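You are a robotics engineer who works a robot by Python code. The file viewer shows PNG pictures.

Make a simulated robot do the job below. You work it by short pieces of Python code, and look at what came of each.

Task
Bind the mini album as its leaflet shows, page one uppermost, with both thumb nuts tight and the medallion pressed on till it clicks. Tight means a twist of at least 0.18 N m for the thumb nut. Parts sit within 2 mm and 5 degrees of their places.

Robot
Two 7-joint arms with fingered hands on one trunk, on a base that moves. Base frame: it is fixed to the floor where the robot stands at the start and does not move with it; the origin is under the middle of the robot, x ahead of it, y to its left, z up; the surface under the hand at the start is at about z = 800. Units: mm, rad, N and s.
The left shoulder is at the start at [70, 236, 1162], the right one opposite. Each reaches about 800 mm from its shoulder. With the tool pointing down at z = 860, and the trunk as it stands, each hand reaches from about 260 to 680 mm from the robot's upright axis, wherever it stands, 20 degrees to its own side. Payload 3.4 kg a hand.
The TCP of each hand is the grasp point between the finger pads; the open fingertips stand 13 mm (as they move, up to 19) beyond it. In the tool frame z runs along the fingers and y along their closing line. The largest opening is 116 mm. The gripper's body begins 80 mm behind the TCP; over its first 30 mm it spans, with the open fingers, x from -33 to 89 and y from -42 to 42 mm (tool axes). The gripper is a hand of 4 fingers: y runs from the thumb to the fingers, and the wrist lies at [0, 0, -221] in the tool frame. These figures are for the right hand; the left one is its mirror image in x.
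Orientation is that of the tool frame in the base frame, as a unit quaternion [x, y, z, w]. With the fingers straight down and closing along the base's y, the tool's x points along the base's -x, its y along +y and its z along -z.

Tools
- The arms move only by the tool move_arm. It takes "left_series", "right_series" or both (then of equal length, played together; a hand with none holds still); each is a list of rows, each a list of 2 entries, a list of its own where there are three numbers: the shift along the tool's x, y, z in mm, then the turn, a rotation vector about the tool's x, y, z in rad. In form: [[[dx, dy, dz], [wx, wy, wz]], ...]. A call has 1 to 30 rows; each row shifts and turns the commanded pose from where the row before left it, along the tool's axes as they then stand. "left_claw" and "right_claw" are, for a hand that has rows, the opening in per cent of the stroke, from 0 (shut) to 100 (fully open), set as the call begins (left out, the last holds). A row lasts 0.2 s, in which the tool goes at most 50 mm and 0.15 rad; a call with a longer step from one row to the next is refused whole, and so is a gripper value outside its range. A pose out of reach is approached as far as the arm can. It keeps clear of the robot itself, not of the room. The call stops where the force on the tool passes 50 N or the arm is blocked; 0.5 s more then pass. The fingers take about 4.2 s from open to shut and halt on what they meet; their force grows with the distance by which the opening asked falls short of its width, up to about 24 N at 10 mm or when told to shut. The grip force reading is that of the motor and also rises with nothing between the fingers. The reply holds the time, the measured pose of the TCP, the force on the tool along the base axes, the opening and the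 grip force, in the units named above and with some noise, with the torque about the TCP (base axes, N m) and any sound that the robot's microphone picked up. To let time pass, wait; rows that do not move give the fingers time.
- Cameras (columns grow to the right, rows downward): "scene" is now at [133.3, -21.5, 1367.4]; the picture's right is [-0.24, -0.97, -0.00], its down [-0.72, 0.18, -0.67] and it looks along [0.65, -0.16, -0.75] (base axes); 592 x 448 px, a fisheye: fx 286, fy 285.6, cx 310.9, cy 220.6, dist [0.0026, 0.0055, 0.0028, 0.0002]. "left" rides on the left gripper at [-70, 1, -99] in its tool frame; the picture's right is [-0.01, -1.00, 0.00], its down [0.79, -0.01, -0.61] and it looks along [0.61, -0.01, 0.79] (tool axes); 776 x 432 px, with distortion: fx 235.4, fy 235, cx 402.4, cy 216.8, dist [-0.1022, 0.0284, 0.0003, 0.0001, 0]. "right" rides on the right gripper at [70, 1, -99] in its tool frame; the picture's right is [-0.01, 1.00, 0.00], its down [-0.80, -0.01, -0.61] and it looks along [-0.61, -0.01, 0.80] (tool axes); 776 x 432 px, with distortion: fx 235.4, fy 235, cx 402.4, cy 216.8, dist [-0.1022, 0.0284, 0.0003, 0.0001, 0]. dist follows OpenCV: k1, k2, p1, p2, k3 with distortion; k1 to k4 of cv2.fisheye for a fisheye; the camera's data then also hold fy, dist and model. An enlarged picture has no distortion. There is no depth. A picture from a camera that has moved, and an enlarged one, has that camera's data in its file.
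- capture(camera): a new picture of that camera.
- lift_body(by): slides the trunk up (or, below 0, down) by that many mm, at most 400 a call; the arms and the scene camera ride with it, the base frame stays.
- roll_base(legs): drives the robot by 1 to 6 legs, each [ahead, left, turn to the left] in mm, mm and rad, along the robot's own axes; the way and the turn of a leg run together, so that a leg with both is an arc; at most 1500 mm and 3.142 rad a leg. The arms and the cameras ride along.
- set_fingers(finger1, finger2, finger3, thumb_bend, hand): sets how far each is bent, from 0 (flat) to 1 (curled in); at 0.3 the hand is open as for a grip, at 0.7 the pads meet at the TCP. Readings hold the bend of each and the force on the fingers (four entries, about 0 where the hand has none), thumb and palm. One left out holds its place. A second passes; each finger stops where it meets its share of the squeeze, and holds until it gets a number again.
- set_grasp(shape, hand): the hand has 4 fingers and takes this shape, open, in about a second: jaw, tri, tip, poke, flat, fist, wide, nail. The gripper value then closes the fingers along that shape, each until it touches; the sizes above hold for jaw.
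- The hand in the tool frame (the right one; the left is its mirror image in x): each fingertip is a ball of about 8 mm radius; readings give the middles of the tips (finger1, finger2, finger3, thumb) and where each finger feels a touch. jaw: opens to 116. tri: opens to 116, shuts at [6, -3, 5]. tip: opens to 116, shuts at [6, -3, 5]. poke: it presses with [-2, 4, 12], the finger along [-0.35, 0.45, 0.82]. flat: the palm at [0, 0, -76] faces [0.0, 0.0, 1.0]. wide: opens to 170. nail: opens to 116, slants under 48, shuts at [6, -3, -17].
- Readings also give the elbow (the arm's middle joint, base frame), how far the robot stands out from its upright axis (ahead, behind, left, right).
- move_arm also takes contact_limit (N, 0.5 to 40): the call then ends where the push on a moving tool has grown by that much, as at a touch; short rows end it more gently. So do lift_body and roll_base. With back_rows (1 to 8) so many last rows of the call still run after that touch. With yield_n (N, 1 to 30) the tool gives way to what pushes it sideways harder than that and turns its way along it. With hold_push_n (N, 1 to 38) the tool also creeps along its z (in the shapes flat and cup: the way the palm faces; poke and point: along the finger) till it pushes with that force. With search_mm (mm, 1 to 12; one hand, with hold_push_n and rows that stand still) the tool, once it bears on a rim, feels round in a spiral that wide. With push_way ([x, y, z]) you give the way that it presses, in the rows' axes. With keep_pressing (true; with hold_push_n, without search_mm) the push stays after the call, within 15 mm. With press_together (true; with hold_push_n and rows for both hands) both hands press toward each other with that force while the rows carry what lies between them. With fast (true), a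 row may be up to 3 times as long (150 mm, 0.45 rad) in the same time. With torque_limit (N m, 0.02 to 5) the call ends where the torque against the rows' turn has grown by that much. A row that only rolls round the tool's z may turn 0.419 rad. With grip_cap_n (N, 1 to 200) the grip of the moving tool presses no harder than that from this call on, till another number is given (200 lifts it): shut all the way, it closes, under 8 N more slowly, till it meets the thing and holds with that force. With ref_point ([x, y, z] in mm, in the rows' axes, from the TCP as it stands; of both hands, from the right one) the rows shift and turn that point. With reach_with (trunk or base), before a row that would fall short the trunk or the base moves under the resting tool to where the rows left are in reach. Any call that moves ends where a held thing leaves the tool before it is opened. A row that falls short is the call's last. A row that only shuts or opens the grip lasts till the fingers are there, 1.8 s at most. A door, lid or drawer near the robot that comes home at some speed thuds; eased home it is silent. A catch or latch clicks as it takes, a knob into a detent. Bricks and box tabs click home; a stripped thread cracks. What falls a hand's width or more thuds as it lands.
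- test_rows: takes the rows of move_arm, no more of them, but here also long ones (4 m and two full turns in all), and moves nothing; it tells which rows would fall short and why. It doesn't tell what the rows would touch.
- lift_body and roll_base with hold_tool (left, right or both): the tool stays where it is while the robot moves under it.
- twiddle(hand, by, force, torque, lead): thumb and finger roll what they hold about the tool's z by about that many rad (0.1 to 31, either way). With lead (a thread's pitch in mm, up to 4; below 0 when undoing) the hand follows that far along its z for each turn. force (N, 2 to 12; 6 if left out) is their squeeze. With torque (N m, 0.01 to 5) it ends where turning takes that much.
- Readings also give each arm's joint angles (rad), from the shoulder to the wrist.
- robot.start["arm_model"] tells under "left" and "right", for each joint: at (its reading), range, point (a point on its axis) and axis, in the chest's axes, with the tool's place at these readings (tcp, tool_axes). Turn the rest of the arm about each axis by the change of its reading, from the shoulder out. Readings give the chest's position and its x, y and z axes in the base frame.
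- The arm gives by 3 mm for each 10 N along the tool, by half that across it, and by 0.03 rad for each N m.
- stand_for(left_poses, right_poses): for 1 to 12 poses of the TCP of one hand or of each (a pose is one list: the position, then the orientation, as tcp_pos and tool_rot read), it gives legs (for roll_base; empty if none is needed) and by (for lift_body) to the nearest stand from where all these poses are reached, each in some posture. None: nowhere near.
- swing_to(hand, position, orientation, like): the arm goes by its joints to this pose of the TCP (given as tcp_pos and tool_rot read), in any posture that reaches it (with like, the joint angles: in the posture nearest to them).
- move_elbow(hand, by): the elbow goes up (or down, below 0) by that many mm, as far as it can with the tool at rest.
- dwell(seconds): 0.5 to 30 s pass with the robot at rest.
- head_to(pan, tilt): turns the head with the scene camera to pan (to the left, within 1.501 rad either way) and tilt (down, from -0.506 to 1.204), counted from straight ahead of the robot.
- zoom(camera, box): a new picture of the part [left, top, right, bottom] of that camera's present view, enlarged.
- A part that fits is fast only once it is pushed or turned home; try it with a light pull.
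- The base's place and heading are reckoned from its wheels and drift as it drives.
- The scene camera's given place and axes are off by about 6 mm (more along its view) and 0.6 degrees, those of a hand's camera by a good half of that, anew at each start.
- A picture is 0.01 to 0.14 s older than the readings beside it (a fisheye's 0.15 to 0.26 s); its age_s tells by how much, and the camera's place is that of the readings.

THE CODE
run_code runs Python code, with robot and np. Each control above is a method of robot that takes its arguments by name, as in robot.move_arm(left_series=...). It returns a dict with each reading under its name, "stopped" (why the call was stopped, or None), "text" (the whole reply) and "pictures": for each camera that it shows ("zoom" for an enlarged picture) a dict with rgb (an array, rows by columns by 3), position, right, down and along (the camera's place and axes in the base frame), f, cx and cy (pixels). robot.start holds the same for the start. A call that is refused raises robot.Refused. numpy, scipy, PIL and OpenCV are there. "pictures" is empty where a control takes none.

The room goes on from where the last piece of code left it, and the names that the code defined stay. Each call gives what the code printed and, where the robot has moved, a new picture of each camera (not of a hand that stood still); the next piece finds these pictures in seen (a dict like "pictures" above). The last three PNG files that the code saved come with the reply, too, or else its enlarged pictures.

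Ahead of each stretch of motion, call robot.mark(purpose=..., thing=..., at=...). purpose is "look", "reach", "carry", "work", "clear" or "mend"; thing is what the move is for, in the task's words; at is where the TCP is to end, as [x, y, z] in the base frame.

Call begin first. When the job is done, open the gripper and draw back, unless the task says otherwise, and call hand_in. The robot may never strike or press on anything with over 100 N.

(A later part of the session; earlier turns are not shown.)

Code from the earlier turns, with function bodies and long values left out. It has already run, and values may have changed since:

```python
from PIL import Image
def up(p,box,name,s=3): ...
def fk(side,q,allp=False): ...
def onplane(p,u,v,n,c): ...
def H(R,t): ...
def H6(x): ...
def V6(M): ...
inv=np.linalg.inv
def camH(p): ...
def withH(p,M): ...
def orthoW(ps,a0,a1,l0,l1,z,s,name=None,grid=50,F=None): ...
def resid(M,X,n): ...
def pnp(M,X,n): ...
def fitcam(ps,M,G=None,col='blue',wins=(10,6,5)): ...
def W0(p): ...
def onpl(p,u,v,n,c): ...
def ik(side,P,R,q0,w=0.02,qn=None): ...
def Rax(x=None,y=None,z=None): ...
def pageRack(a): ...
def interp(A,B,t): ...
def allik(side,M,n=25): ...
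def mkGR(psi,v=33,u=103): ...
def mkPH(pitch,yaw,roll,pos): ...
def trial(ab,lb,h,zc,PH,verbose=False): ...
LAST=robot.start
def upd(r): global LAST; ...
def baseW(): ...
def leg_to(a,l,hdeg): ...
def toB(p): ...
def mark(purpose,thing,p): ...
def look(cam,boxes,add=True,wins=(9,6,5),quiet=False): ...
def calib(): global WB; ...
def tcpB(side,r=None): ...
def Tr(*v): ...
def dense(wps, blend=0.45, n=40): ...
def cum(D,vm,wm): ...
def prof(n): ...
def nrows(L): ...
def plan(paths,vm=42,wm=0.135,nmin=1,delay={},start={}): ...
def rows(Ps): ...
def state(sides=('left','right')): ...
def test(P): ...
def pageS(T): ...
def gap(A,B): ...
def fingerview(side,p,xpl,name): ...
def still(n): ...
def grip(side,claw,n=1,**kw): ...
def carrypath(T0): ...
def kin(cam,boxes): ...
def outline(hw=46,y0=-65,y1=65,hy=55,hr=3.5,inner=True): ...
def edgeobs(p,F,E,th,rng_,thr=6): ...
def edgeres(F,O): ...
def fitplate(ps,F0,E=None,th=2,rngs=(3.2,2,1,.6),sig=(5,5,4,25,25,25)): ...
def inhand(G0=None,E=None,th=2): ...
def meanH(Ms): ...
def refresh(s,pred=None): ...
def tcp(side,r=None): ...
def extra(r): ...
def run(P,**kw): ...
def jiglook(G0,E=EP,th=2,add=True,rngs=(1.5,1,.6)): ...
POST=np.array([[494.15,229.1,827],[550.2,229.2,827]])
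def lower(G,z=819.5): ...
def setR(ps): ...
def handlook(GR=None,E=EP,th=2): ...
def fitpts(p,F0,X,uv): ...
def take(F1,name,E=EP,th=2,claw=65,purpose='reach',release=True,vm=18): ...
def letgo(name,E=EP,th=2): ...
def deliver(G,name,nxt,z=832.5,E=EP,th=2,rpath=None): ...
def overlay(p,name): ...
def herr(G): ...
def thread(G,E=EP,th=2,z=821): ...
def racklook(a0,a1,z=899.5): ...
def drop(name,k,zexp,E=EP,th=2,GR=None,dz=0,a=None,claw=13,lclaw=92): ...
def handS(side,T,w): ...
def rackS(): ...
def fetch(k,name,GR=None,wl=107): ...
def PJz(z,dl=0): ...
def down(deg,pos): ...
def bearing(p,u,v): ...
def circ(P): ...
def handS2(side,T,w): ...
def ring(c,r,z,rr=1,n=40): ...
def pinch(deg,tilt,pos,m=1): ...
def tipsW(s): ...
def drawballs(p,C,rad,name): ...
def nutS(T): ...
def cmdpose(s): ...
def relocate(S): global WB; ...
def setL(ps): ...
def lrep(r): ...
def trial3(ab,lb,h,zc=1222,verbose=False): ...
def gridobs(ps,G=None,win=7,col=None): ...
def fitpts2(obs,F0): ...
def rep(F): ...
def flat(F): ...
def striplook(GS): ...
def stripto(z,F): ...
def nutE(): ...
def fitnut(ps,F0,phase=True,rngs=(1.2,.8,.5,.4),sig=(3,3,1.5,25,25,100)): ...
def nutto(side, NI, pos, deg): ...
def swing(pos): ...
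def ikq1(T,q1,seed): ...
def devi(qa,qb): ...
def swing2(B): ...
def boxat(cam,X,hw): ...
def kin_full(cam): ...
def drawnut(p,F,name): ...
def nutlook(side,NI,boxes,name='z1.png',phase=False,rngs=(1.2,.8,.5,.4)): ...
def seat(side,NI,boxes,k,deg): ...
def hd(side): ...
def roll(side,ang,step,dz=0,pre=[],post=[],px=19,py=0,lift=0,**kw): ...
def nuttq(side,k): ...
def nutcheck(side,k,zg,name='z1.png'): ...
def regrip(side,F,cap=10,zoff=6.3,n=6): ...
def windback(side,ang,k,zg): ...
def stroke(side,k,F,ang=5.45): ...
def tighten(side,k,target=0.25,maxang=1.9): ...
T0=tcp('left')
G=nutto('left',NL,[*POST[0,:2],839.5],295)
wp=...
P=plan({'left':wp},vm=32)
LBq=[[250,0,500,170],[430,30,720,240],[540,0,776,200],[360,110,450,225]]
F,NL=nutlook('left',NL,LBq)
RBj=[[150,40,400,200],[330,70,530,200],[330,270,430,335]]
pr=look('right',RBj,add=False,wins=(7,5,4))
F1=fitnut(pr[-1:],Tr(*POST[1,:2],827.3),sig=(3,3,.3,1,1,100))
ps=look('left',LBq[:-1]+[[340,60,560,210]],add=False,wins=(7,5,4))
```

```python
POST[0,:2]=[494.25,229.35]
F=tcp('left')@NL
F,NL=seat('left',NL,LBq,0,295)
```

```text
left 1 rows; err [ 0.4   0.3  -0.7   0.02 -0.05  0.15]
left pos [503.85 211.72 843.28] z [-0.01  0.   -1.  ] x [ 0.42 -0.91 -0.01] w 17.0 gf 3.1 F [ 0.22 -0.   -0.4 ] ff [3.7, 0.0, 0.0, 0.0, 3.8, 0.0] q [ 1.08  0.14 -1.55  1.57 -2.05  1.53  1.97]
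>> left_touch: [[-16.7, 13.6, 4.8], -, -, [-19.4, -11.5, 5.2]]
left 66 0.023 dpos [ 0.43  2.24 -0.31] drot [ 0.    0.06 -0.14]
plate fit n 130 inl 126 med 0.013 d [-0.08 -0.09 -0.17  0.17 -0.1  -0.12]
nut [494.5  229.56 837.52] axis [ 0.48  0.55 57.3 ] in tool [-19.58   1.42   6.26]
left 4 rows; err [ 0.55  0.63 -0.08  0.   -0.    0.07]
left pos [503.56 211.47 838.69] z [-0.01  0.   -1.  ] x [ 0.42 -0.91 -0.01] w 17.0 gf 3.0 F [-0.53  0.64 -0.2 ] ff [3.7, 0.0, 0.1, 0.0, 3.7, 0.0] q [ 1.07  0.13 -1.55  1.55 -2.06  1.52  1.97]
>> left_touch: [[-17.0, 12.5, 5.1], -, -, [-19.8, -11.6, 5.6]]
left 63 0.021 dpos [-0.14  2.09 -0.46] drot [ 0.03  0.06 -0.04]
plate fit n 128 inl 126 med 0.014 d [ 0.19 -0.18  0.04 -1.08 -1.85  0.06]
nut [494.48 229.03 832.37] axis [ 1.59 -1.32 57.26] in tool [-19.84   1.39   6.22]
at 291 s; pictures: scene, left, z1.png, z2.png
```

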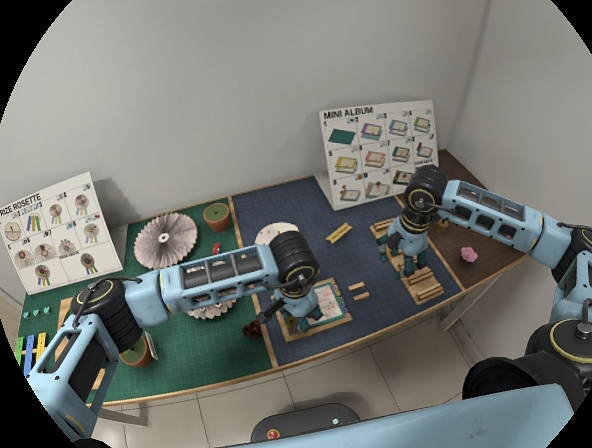

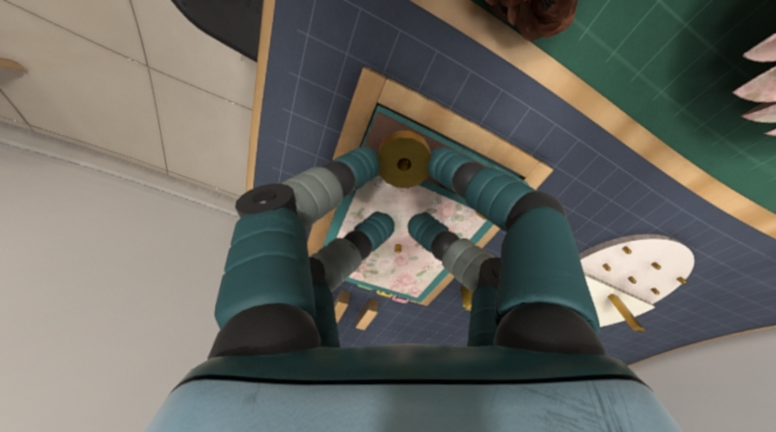

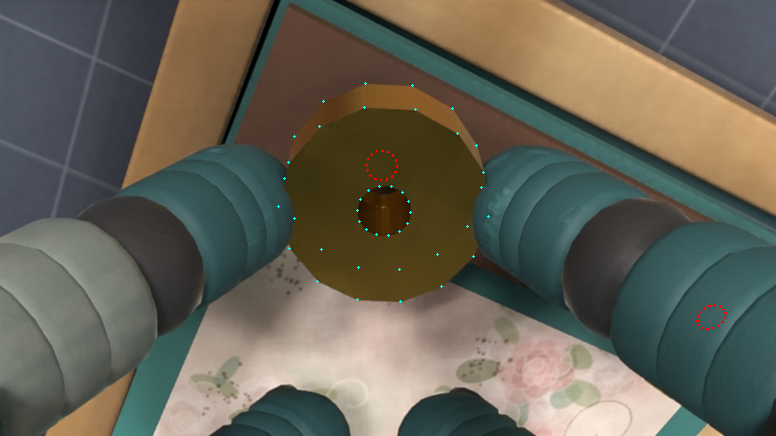

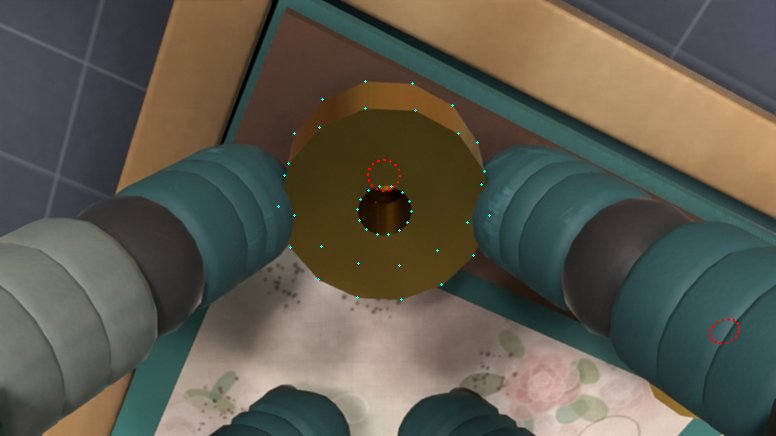

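```python
mark('work','thumb nut',pinch(65,0,[*POST[0,:2],832],-1)[:3,3])
r=upd(robot.move_arm(left_series=[[[0,0,1.1],[0,0,0]]],contact_limit=3));extra(r);refresh('left');state(['left'])
F,NL=nutlook('left',NL,LBq)
if F[2,3]<831.95 and np.linalg.norm(F[:2,2])<0.03:
    r=roll('left',4.0,0.148,dz=0.65,px=-NL[0,3],py=NL[1,3],torque_limit=0.12);print(nuttq('left',0))
```

```text
>> left_touch: [[-17.2, 12.6, 4.8], -, -, [-19.4, -11.7, 5.1]]
left pos [504.27 210.84 837.67] z [-0.01  0.   -1.  ] x [ 0.42 -0.91 -0.01] w 16.9 gf 3.6 F [ 0.25 -1.21  0.1 ] ff [4.4, 0.1, 0.0, 0.0, 3.4, 0.0] q [ 1.07  0.14 -1.55  1.56 -2.06  1.51  1.97]
left 62 0.023 dpos [-1.21  1.7   1.07] drot [-0.05  0.   -0.  ]
plate fit n 130 inl 126 med 0.015 d [-0.08  0.37  0.07  0.09  1.98  0.26]
nut [494.52 229.18 831.41] axis [-0.12 -0.23 57.3 ] in tool [-19.56   1.63   6.16]
left pos [500.91 247.7  837.31] z [-0.01  0.   -1.  ] x [ 0.41  0.91 -0.  ] w 16.2 gf 3.5 F [ 1.32 -0.92 -1.7 ] ff [4.6, 0.0, 0.0, 0.1, 3.0, 0.1] q [ 1.41  0.21 -1.91  1.7  -1.78  1.23 -1.91]
>> left_touch: [[-19.6, 14.5, 5.5], -, -, [-17.4, -10.8, 4.9]]
heading 65.7 rows 29
(0.05, array([ 0.  , -0.01,  0.08]), array([ 1.32, -0.92, -1.7 ]))
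at 298 s; pictures: scene, left, z1.png
```

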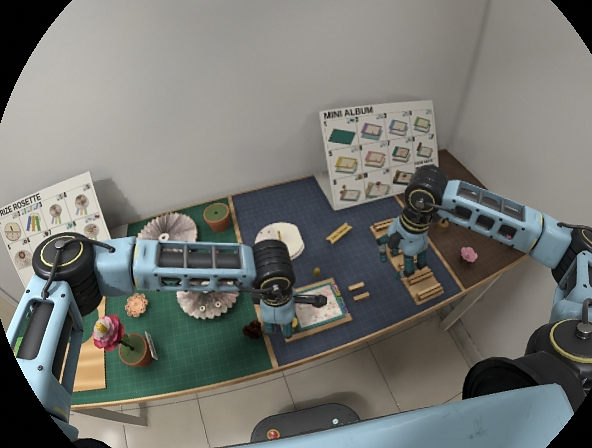

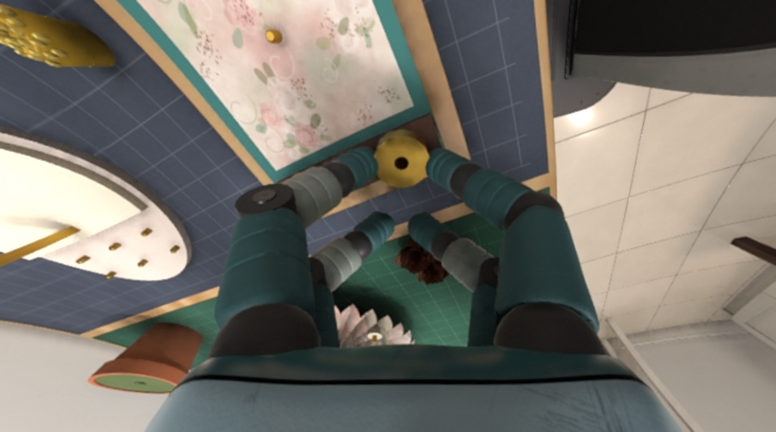

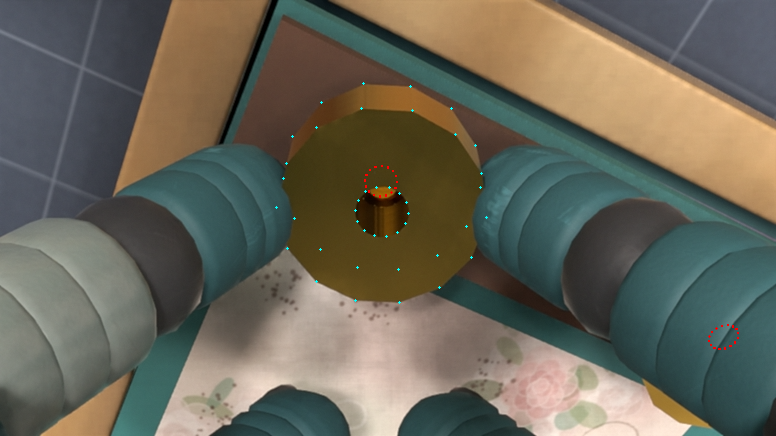

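```python
POST[0,:2]=[494.5,229.2]
Fn=nutcheck('left',0,830.8)
pstud=look('left',[[100,0,270,190],[420,0,560,190],[240,10,310,60]],add=False,wins=(7,5,4))
Image.fromarray(np.asarray(pstud[-1]['rgb']).astype(np.uint8)).save('z2.png');print(cmdpose('left')[:3,3],tcp('left')[:3,3])
```

```text
left 94 0.053 dpos [-1.2   0.4  -0.38] drot [-0.02  0.05 -0.09]
plate fit n 126 inl 126 med 0.012 d [-1.08  0.16  0.26 -0.03  0.11 -1.68]
nut [493.42 229.05 831.06] in tool [-20.45   2.58   5.89] tool z [-0.56  0.16]
left 21 0.046 dpos [-1.14  0.38 -0.34] drot [-0.01  0.06 -0.06]
[500.   247.7  837.04] [499.46 248.76 836.95]
at 298 s; pictures: scene, z1.png, z2.png
```

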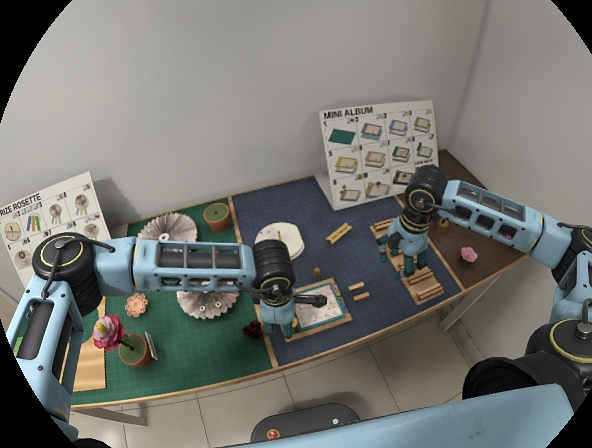

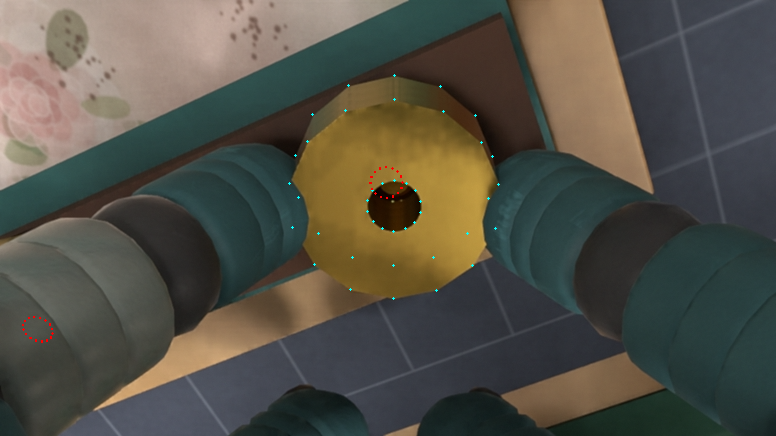

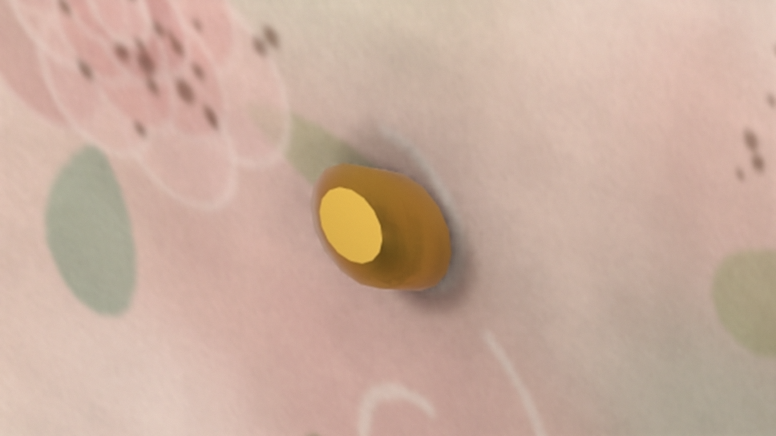

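```python
def strokeL(F,h1=294,h0=66):
    side='left';k=0
    d=(inv(cmdpose(side))@F)[:2,3]-[-19.2,0.8]
    r=upd(robot.move_arm(left_series=still(1),left_claw=30))
    h=hd(side)%360
    roll(side,-np.radians(h1-h),0.32,px=19.2,py=0.8,pre=[[[round(float(d[0]),2),round(float(d[1]),2),-4],[0,0,0]]],fast=True)
    F=nutcheck(side,k,F[2,3],'z2.png');POST[k,:2]=F[:2,3]
    if LAST['stopped'] or np.abs((inv(tcp(side))@F)[:2,3]-[-19.2,0.8]).max()>3.5: print('HALT');return F,False
    regrip(side,F@Tr(0,0,0));ang=np.radians(hd(side)%360-h0)
    r=roll(side,ang,0.21,dz=ang/6.283,px=19.2,torque_limit=0.12,fast=True);print(nuttq(side,k))
    return nutcheck(side,k,F[2,3]-ang/6.283),not r['stopped']
Fn,ok=strokeL(Fn)
```

```text
left pos [502.23 212.48 840.93] z [-0.01  0.   -1.  ] x [ 0.41 -0.91 -0.01] w 35.4 gf 0.1 F [-0.54 -0.03  0.3 ] ff [0.0, 0.0, 0.1, 0.0, 0.0, 0.0] q [ 1.09  0.14 -1.57  1.57 -2.04  1.51  1.96]
heading -65.9 rows 16
left 113 0.035 dpos [-0.22  0.77 -0.33] drot [-0.   -0.09  0.11]
plate fit n 136 inl 135 med 0.013 d [-0.86  0.3  -0.22  0.1  -0.06 -1.58]
nut [493.59 229.25 830.84] in tool [-18.84   1.92  10.06] tool z [-0.77  0.16]
left pos [501.48 211.69 836.99] z [-0.01  0.   -1.  ] x [ 0.41 -0.91 -0.01] w 14.7 gf 10.0 F [ 0.16 -1.03 -0.1 ] ff [6.2, 0.1, 0.0, 0.0, 6.8, 0.0] q [ 1.08  0.14 -1.57  1.56 -2.04  1.5   1.97]
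>> left_touch: [[-18.2, 11.5, 4.8], -, -, [-18.2, -13.5, 3.5]]
left pos [501.2  245.83 836.77] z [-0.01  0.   -1.  ] x [ 0.4   0.91 -0.  ] w 12.8 gf 10.5 F [ 1.68 -1.19  0.2 ] ff [10.1, 0.0, 0.0, 0.1, 8.5, 0.0] q [ 1.42  0.2  -1.92  1.69 -1.77  1.22 -1.9 ]
>> left_touch: [[-18.6, 12.0, 5.4], -, -, [-18.5, -11.9, 3.8]]
heading 66.1 rows 21
(-0.017, array([ 0.03, -0.01,  0.02]), array([ 1.68, -1.19,  0.2 ]))
left 94 0.055 dpos [-0.8   1.92 -0.  ] drot [ 0.07  0.06 -0.04]
plate fit n 133 inl 130 med 0.023 d [-0.31 -0.37  0.23  0.02  0.06  0.61]
nut [493.42 228.8  830.44] in tool [-19.05   0.94   6.44] tool z [-0.6  0.2]
at 310 s; pictures: scene, left, z2.png, z1.png
```

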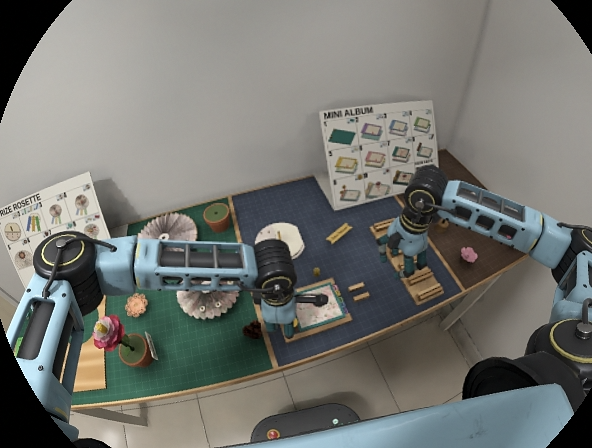

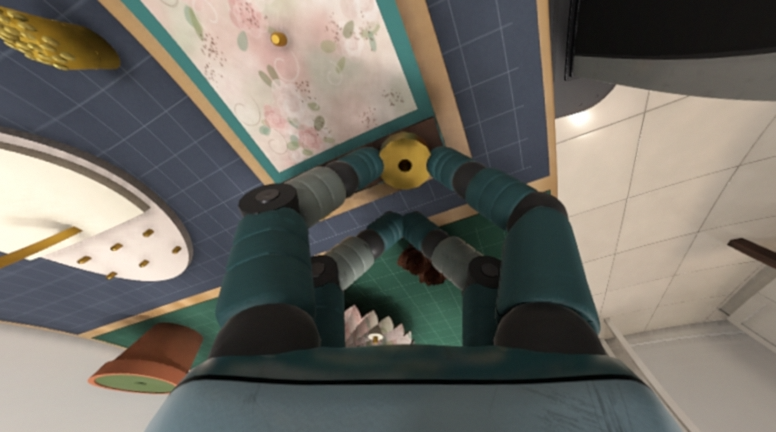

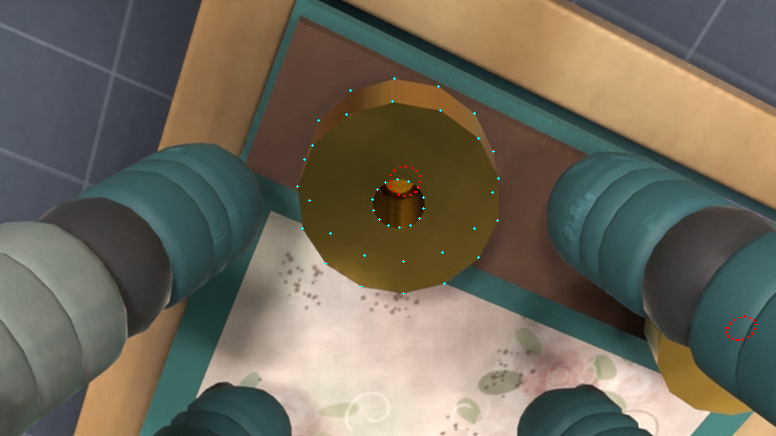

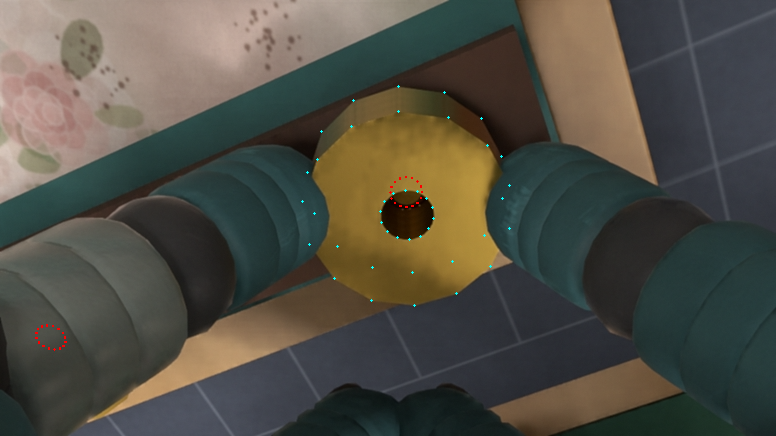

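```python
for i in range(3):
    Fn,ok=strokeL(Fn)
    if not ok: break
```

```text
left pos [501.92 211.99 840.98] z [-0.01  0.   -1.  ] x [ 0.4  -0.91 -0.01] w 34.5 gf 0.1 F [-0.26  0.54 -0.1 ] ff [0.1, 0.0, 0.0, 0.0, 0.0, 0.1] q [ 1.1   0.14 -1.58  1.56 -2.02  1.5   1.97]
heading -66.2 rows 16
left 112 0.034 dpos [ 0.9   0.94 -0.18] drot [ 0.03 -0.01  0.09]
plate fit n 136 inl 136 med 0.013 d [ 0.03  0.05 -0.27  0.08 -0.2   0.48]
nut [493.6  229.31 830.17] in tool [-19.26   1.55  10.97] tool z [-0.74  0.32]
left pos [501.38 211.69 836.27] z [-0.01  0.01 -1.  ] x [ 0.4  -0.92 -0.01] w 13.4 gf 10.1 F [1.12 0.2  0.  ] ff [1.8, 0.0, 0.1, 0.0, 2.3, 0.0] q [ 1.1   0.13 -1.59  1.56 -2.03  1.49  1.96]
>> left_touch: [[-18.2, 11.5, 3.4], -, -, [-19.2, -11.6, 5.5]]
left pos [501.28 246.85 836.26] z [-0.01  0.01 -1.  ] x [0.41 0.91 0.  ] w 13.4 gf 9.7 F [ 2.21 -1.38 -0.6 ] ff [11.0, 0.0, 0.0, 0.0, 8.0, 0.0] q [ 1.42  0.2  -1.93  1.69 -1.77  1.21 -1.9 ]
>> left_touch: [[-18.4, 12.1, 4.8], -, -, [-19.1, -12.6, 3.3]]
heading 66.1 rows 21
(-0.019, array([ 0.  , -0.08,  0.03]), array([ 2.21, -1.38, -0.6 ]))
left 95 0.054 dpos [-1.13  1.02 -0.34] drot [ 0.04  0.11 -0.12]
plate fit n 128 inl 122 med 0.013 d [-0.2   0.27  0.25 -0.02  0.08 -0.03]
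nut [493.4  229.58 829.79] in tool [-19.48   1.34   6.33] tool z [-0.53  0.27]
left pos [501.61 213.53 840.79] z [-0.01  0.   -1.  ] x [ 0.4  -0.91 -0.01] w 36.3 gf 0.0 F [-0.89  0.46  0.3 ] ff [0.0, 0.0, 0.1, 0.0, 0.1, 0.0] q [ 1.12  0.14 -1.6   1.57 -2.01  1.49  1.97]
heading -66.2 rows 16
left 114 0.034 dpos [ 0.29  0.2  -0.89] drot [ 0.07 -0.08  0.01]
plate fit n 136 inl 135 med 0.016 d [-0.02  0.43 -0.2   0.14 -0.09 -0.11]
nut [493.58 229.74 829.59] in tool [-18.26   1.84  10.87] tool z [-0.54  0.23]
left pos [501.35 212.13 835.75] z [-0.01  0.   -1.  ] x [ 0.4  -0.92 -0.01] w 14.7 gf 9.9 F [ 0.82  0.83 -0.4 ] ff [3.6, 0.0, 0.0, 0.0, 4.1, 0.0] q [ 1.11  0.14 -1.61  1.57 -2.02  1.48  1.98]
>> left_touch: [[-18.2, 11.5, 4.3], -, -, [-19.1, -12.7, 3.9]]
left pos [501.74 246.87 835.38] z [-0.01  0.01 -1.  ] x [0.41 0.91 0.  ] w 13.5 gf 9.8 F [ 2.52 -1.57  0.4 ] ff [9.7, 0.1, 0.1, 0.1, 7.5, 0.0] q [ 1.43  0.2  -1.94  1.69 -1.76  1.21 -1.9 ]
>> left_touch: [[-18.7, 11.9, 3.5], -, -, [-18.2, -12.7, 3.6]]
heading 66.0 rows 21
(0.004, array([ 0.03, -0.04,  0.06]), array([ 2.52, -1.57,  0.4 ]))
left 98 0.057 dpos [-1.88  1.16  0.79] drot [ 0.12  0.03 -0.21]
plate fit n 124 inl 120 med 0.018 d [-0.19 -0.26  0.22 -0.01  0.07 -0.68]
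nut [493.43 229.46 829.18] in tool [-19.33   1.19   6.67] tool z [-0.57  0.41]
left pos [502.84 213.12 840.78] z [-0.01  0.   -1.  ] x [ 0.41 -0.91 -0.01] w 35.4 gf 0.0 F [0.46 0.44 0.1 ] ff [0.1, 0.1, 0.1, 0.0, 0.0, 0.0] q [ 1.14  0.14 -1.61  1.57 -1.99  1.47  1.98]
heading -66.0 rows 16
left 115 0.034 dpos [ 0.31  0.59 -1.68] drot [-0.03  0.03  0.02]
plate fit n 136 inl 133 med 0.013 d [ 0.    0.01 -0.17  0.13 -0.1  -1.29]
nut [493.58 229.75 829.01] in tool [-19.39   2.76  11.51] tool z [-0.69  0.12]
left pos [501.49 212.21 835.18] z [-0.01  0.   -1.  ] x [ 0.41 -0.91 -0.01] w 14.4 gf 9.8 F [0.63 0.08 0.1 ] ff [5.2, 0.0, 0.1, 0.0, 5.7, 0.1] q [ 1.13  0.14 -1.62  1.56 -2.    1.46  1.98]
>> left_touch: [[-18.3, 10.8, 4.0], -, -, [-19.6, -12.7, 3.5]]
left pos [501.34 246.47 835.03] z [-0.01  0.   -1.  ] x [ 0.41  0.91 -0.  ] w 13.7 gf 9.9 F [ 3.57 -3.06 -0.3 ] ff [11.2, 0.0, 0.0, 0.1, 6.9, 0.0] q [ 1.44  0.2  -1.94  1.69 -1.76  1.19 -1.9 ]
>> left_touch: [[-18.4, 12.0, 5.3], -, -, [-18.1, -12.7, 4.2]]
heading 65.9 rows 21
(0.007, array([-0.07, -0.04,  0.09]), array([ 3.57, -3.06, -0.3 ]))
left 96 0.06 dpos [-0.8   1.94 -0.73] drot [ 0.12  0.11 -0.05]
plate fit n 127 inl 124 med 0.016 d [-0.31 -0.75  0.11  0.02  0.02  0.87]
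nut [493.4  228.96 828.48] in tool [-19.28   1.29   6.26] tool z [-0.51  0.03]
at 345 s; pictures: scene, z2.png, z1.png
```

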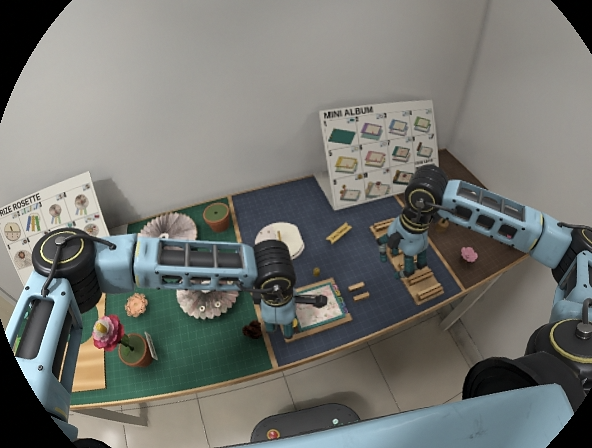

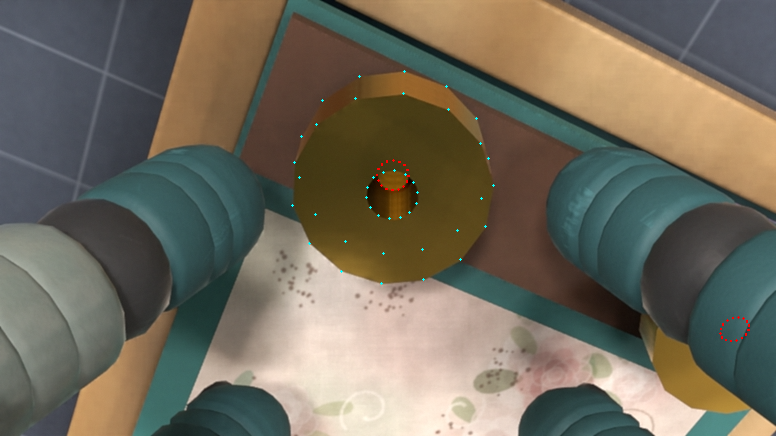

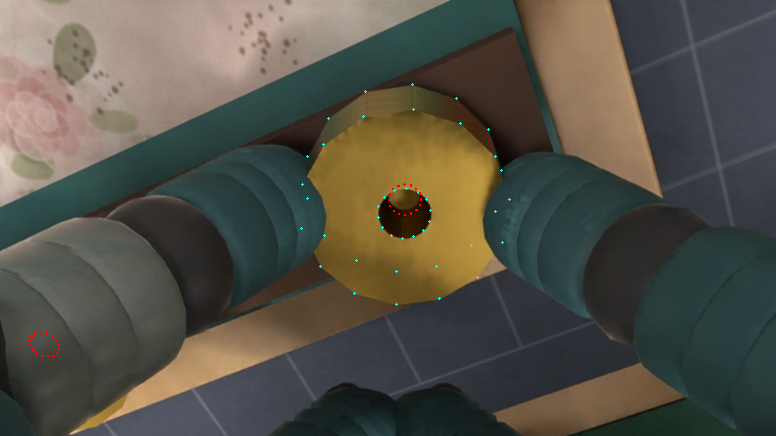

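```python
Fn,ok=strokeL(Fn)
if ok:
    side='left';d=(inv(cmdpose(side))@Fn)[:2,3]-[-19.2,0.8]
    r=upd(robot.move_arm(left_series=still(1),left_claw=30));h=hd(side)%360
    roll(side,-np.radians(294-h),0.32,px=19.2,py=0.8,pre=[[[round(float(d[0]),2),round(float(d[1]),2),-4],[0,0,0]]],fast=True)
    Fn=nutcheck(side,0,Fn[2,3],'z2.png');POST[0,:2]=Fn[:2,3]
```

```text
left pos [503.19 211.72 838.56] z [-0.01  0.   -1.  ] x [ 0.41 -0.91 -0.  ] w 36.4 gf 0.1 F [-0.62  0.59  0.  ] ff [0.0, 0.0, 0.0, 0.0, 0.0, 0.0] q [ 1.12  0.14 -1.6   1.56 -2.01  1.48  1.97]
heading -66.1 rows 16
left 111 0.034 dpos [-0.23  1.01 -0.26] drot [ 0.06  0.1  -0.22]
plate fit n 136 inl 134 med 0.018 d [-0.08 -0.44 -0.1   0.22 -0.08  0.77]
nut [493.58 229.31 828.38] in tool [-19.84   2.68   9.85] tool z [-0.72  0.13]
left pos [501.47 211.75 834.54] z [-0.01  0.   -1.  ] x [ 0.41 -0.91 -0.01] w 16.5 gf 9.7 F [-0.31 -0.04 -0.6 ] ff [0.8, 0.1, 0.0, 0.0, 0.1, 0.0] q [ 1.11  0.14 -1.61  1.56 -2.01  1.47  1.98]
>> left_touch: [[-17.7, 11.2, 4.5], -, -, -]
left pos [501.77 246.21 834.41] z [-0.01  0.   -1.  ] x [ 0.41  0.91 -0.  ] w 15.1 gf 10.1 F [ 3.09 -2.07 -0.2 ] ff [9.9, 0.0, 0.0, 0.0, 6.1, 0.0] q [ 1.44  0.2  -1.95  1.69 -1.75  1.19 -1.9 ]
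>> left_touch: [[-19.3, 12.2, 5.2], -, -, [-19.9, -11.1, 2.6]]
heading 66.0 rows 21
(0.051, array([ 0.02, -0.04,  0.12]), array([ 3.09, -2.07, -0.2 ]))
left 93 0.055 dpos [-2.72  0.22 -0.17] drot [ 0.05 -0.03 -0.07]
plate fit n 126 inl 124 med 0.019 d [-0.32 -0.36  0.54  0.14 -0.02 -0.88]
nut [493.4  228.86 828.29] in tool [-19.26   0.86   6.34] tool z [-0.63 -0.13]
left pos [503.32 211.56 838.46] z [-0.01  0.   -1.  ] x [ 0.41 -0.91 -0.  ] w 36.1 gf 0.0 F [-0.5  -0.35 -0.2 ] ff [0.0, 0.0, 0.1, 0.1, 0.0, 0.0] q [ 1.13  0.14 -1.61  1.56 -2.01  1.48  1.98]
heading -66.0 rows 16
left 112 0.032 dpos [-0.85  0.65  0.05] drot [ 0.08 -0.01 -0.07]
plate fit n 136 inl 135 med 0.014 d [ 0.04  0.1  -0.59  0.14 -0.13  2.17]
nut [493.59 229.41 827.7 ] in tool [-19.63   2.26  10.77] tool z [-0.39  0.22]
at 363 s; pictures: scene, left, z1.png, z2.png
```

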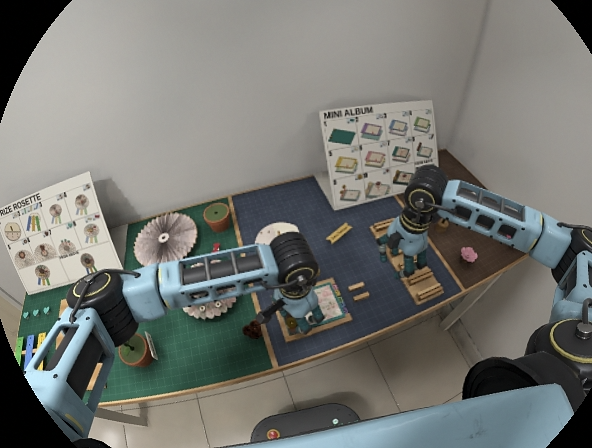

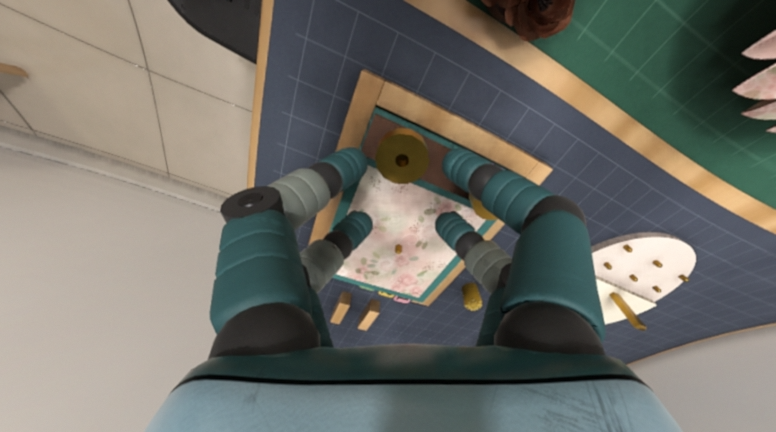

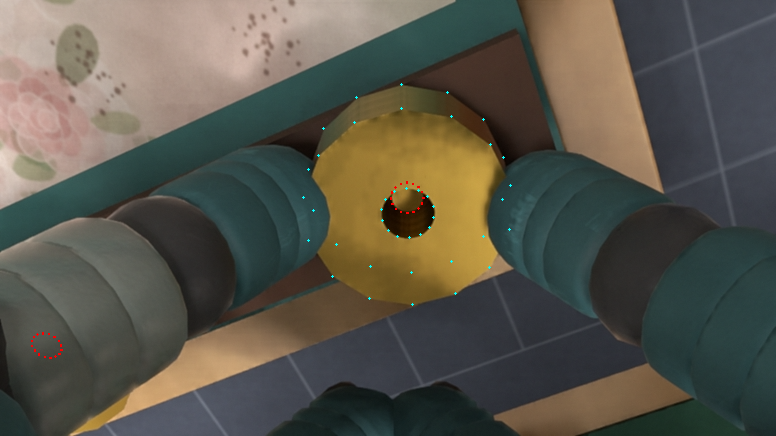

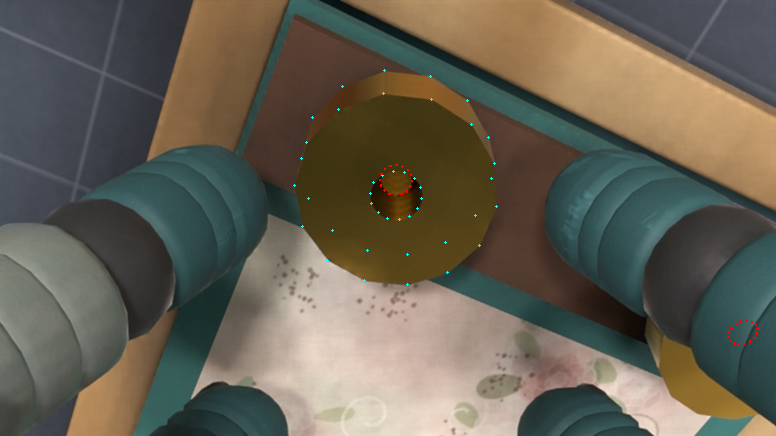

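```python
regrip('left',Fn,cap=20,zoff=6.0,n=8)
print(nuttq('left',0))
r=roll('left',3.4,0.14,dz=0.4,px=19.2,torque_limit=0.1);print(nuttq('left',0),r['left_fingertips'])
Fx=nutcheck('left',0,827.3)
```

```text
left pos [501.48 211.87 833.58] z [-0.01  0.   -1.  ] x [ 0.41 -0.91 -0.01] w 14.1 gf 20.1 F [-0.1  -0.71  0.2 ] ff [6.6, 0.0, 0.0, 0.0, 6.2, 0.0] q [ 1.12  0.13 -1.62  1.56 -2.02  1.47  1.99]
>> left_touch: [[-18.0, 9.9, 4.2], -, -, [-19.2, -14.6, 5.0]]
(0.019, array([-0.04, -0.03,  0.02]), array([-0.03, -0.06,  0.23]))
STOPPED: stopped in row 19 (left hand): the torque grew by the amount asked; the commanded pose is now the measured one
left pos [475.85 234.82 834.16] z [-0.01  0.01 -1.  ] x [-0.95  0.32  0.01] w 14.9 gf 20.0 F [2.41 2.37 0.1 ] ff [19.5, 0.0, 0.1, 0.1, 17.3, 0.0] q [ 1.32  0.18 -1.85  1.72 -1.86  1.31 -0.18]
>> left_touch: [[-17.7, 9.4, 4.7], -, -, [-19.9, -14.2, 2.9]]
>> stopped in row 19 (left hand): the torque grew by the amount asked; the commanded pose is now the measured one
heading 161.4 rows 27
(-0.035, array([0.  , 0.04, 0.02]), array([2.41, 2.37, 0.1 ])) [[-18.9, 14.4, 4.1], [19.3, 6.2, 4.6], [19.0, -3.9, 4.3], [-18.9, -18.4, 2.8]]
left 146 0.066 dpos [-1.31  1.21 -1.66] drot [ 0.09 -0.09  0.13]
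plate fit n 118 inl 110 med 0.013 d [-0.23 -0.87  0.5   0.02  0.12 -0.63]
nut [493.61 228.51 827.8 ] in tool [-19.69  -0.71   5.69] tool z [-0.56  0.53]
at 370 s; pictures: scene, left, z1.png
```

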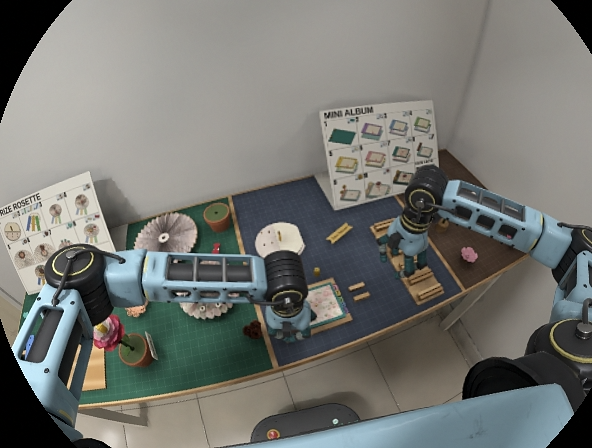

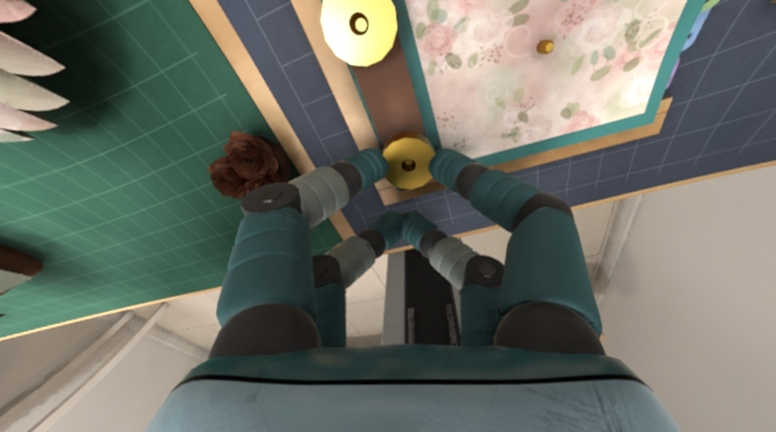

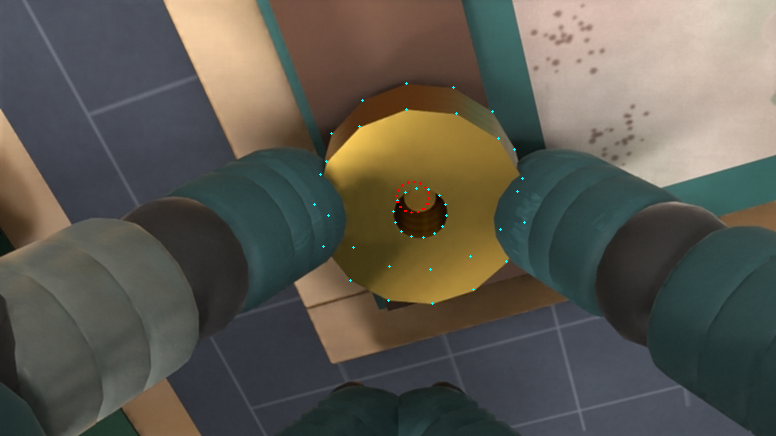

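```python
POST[0,:2]=Fx[:2,3]
r=roll('left',0.2,0.07,px=19.6,py=-0.7,post=still(3),torque_limit=0.3);print('TWIST',nuttq('left',0),r['left_fingertips'])
```

```text
left pos [477.49 239.06 833.94] z [-0.01  0.01 -1.  ] x [-0.87  0.5   0.01] w 14.9 gf 20.1 F [3.2  1.19 0.4 ] ff [19.5, 0.1, 0.1, 0.0, 17.6, 0.1] q [ 1.33  0.19 -1.86  1.73 -1.86  1.29 -0.36]
>> left_touch: [[-18.5, 9.9, 4.5], -, -, [-19.0, -14.2, 3.2]]
heading 150.3 rows 8
TWIST (0.088, array([ 0.03, -0.03,  0.12]), array([2.92, 0.08, 0.03])) [[-18.9, 14.4, 4.1], [19.3, 6.2, 4.6], [19.0, -3.9, 4.3], [-18.9, -18.4, 2.8]]
at 372 s; pictures: scene, left, 1249_zoom.png
```

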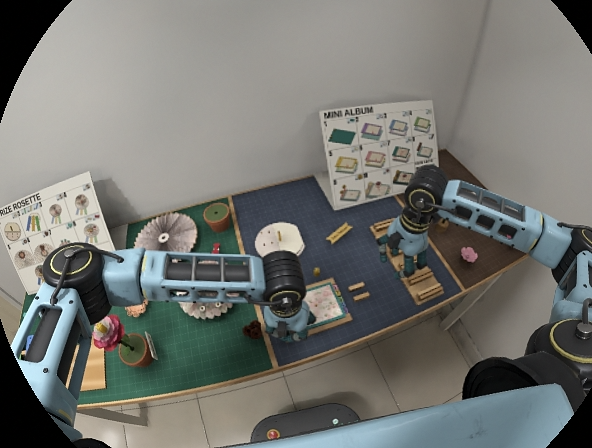

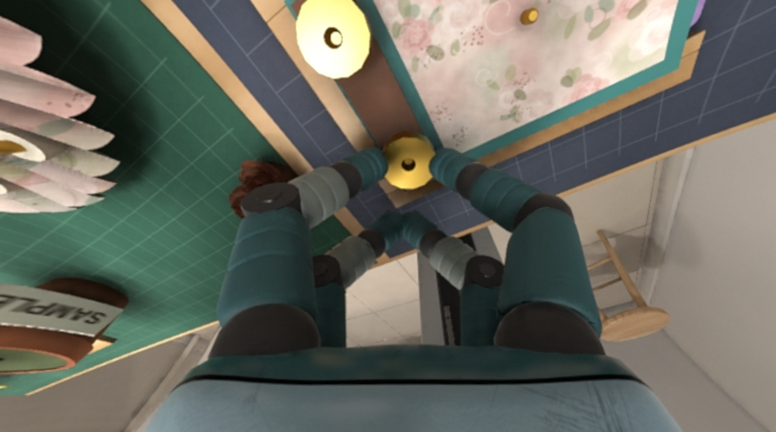

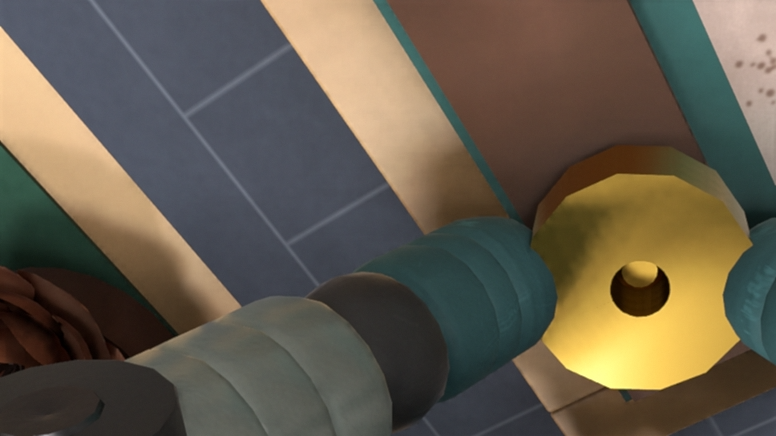

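```python
tq=tighten('left',0,target=0.27,maxang=1.2);print(tq)
```

```text
left pos [480.2  241.92 833.95] z [-0.01  0.01 -1.  ] x [-0.75  0.66  0.01] w 14.9 gf 20.1 F [ 2.81 -0.54 -0.4 ] ff [19.1, 0.0, 0.1, 0.1, 17.8, 0.0] q [ 1.35  0.2  -1.88  1.73 -1.84  1.28 -0.58]
>> left_touch: [[-19.1, 10.7, 4.4], -, -, [-18.2, -14.2, 3.0]]
heading 138.4 rows 8
TWIST 0.087 [0.04 0.01 0.12] [ 2.85 -0.36 -0.06] [[-18.9, 14.4, 4.1], [19.3, 6.2, 4.6], [19.0, -3.9, 4.3], [-18.9, -18.4, 2.8]]
left pos [486.   246.73 833.87] z [-0.01  0.01 -1.  ] x [-0.43  0.9   0.01] w 14.9 gf 19.9 F [ 2.97  0.97 -0.3 ] ff [20.7, 0.0, 0.0, 0.1, 17.6, 0.0] q [ 1.38  0.21 -1.9   1.73 -1.81  1.25 -0.99]
>> left_touch: [[-19.6, 10.7, 3.2], -, -, [-18.6, -13.5, 2.6]]
heading 115.7 rows 11
TWIST 0.202 [ 0.04 -0.02  0.26] [ 2.91  0.63 -0.22] [[-18.9, 14.4, 4.1], [19.3, 6.2, 4.6], [19.0, -3.9, 4.3], [-18.9, -18.4, 2.8]]
left pos [491.95 252.53 833.95] z [-0.01  0.01 -1.  ] x [-0.11  0.99  0.01] w 14.6 gf 19.9 F [ 1.75 10.26  1.1 ] ff [20.7, 0.1, 0.0, 0.0, 14.6, 0.1] q [ 1.4   0.21 -1.92  1.72 -1.79  1.23 -1.36]
>> left_touch: [[-21.0, 9.2, 4.3], -, -, [-19.6, -13.5, 2.7]]
heading 96.1 rows 10
TWIST 0.122 [ 0.08 -0.02  0.18] [ 1.69 10.32  0.1 ] [[-19.9, 14.0, 3.9], [19.3, 6.2, 4.6], [19.0, -3.9, 4.3], [-17.9, -17.7, 3.0]]
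left pos [503.82 255.75 833.09] z [-0.01  0.01 -1.  ] x [0.28 0.96 0.01] w 13.5 gf 20.4 F [10.73 16.98 -0.3 ] ff [21.1, 0.0, 0.0, 0.0, 12.6, 0.0] q [ 1.42  0.21 -1.94  1.7  -1.77  1.21 -1.78]
>> left_touch: [[-21.2, 7.8, 3.1], -, -, [-21.2, -9.6, 2.4]]
heading 73.5 rows 11
TWIST 0.057 [ 0.01 -0.06  0.14] [ 9.2  16.4   0.58] [[-19.2, 12.0, 3.6], [19.3, 6.2, 4.6], [19.0, -3.9, 4.3], [-18.6, -14.0, 2.2]]
0.057
at 383 s; pictures: scene, left, 1254_zoom.png, 1256_zoom.png, 1258_zoom.png
```

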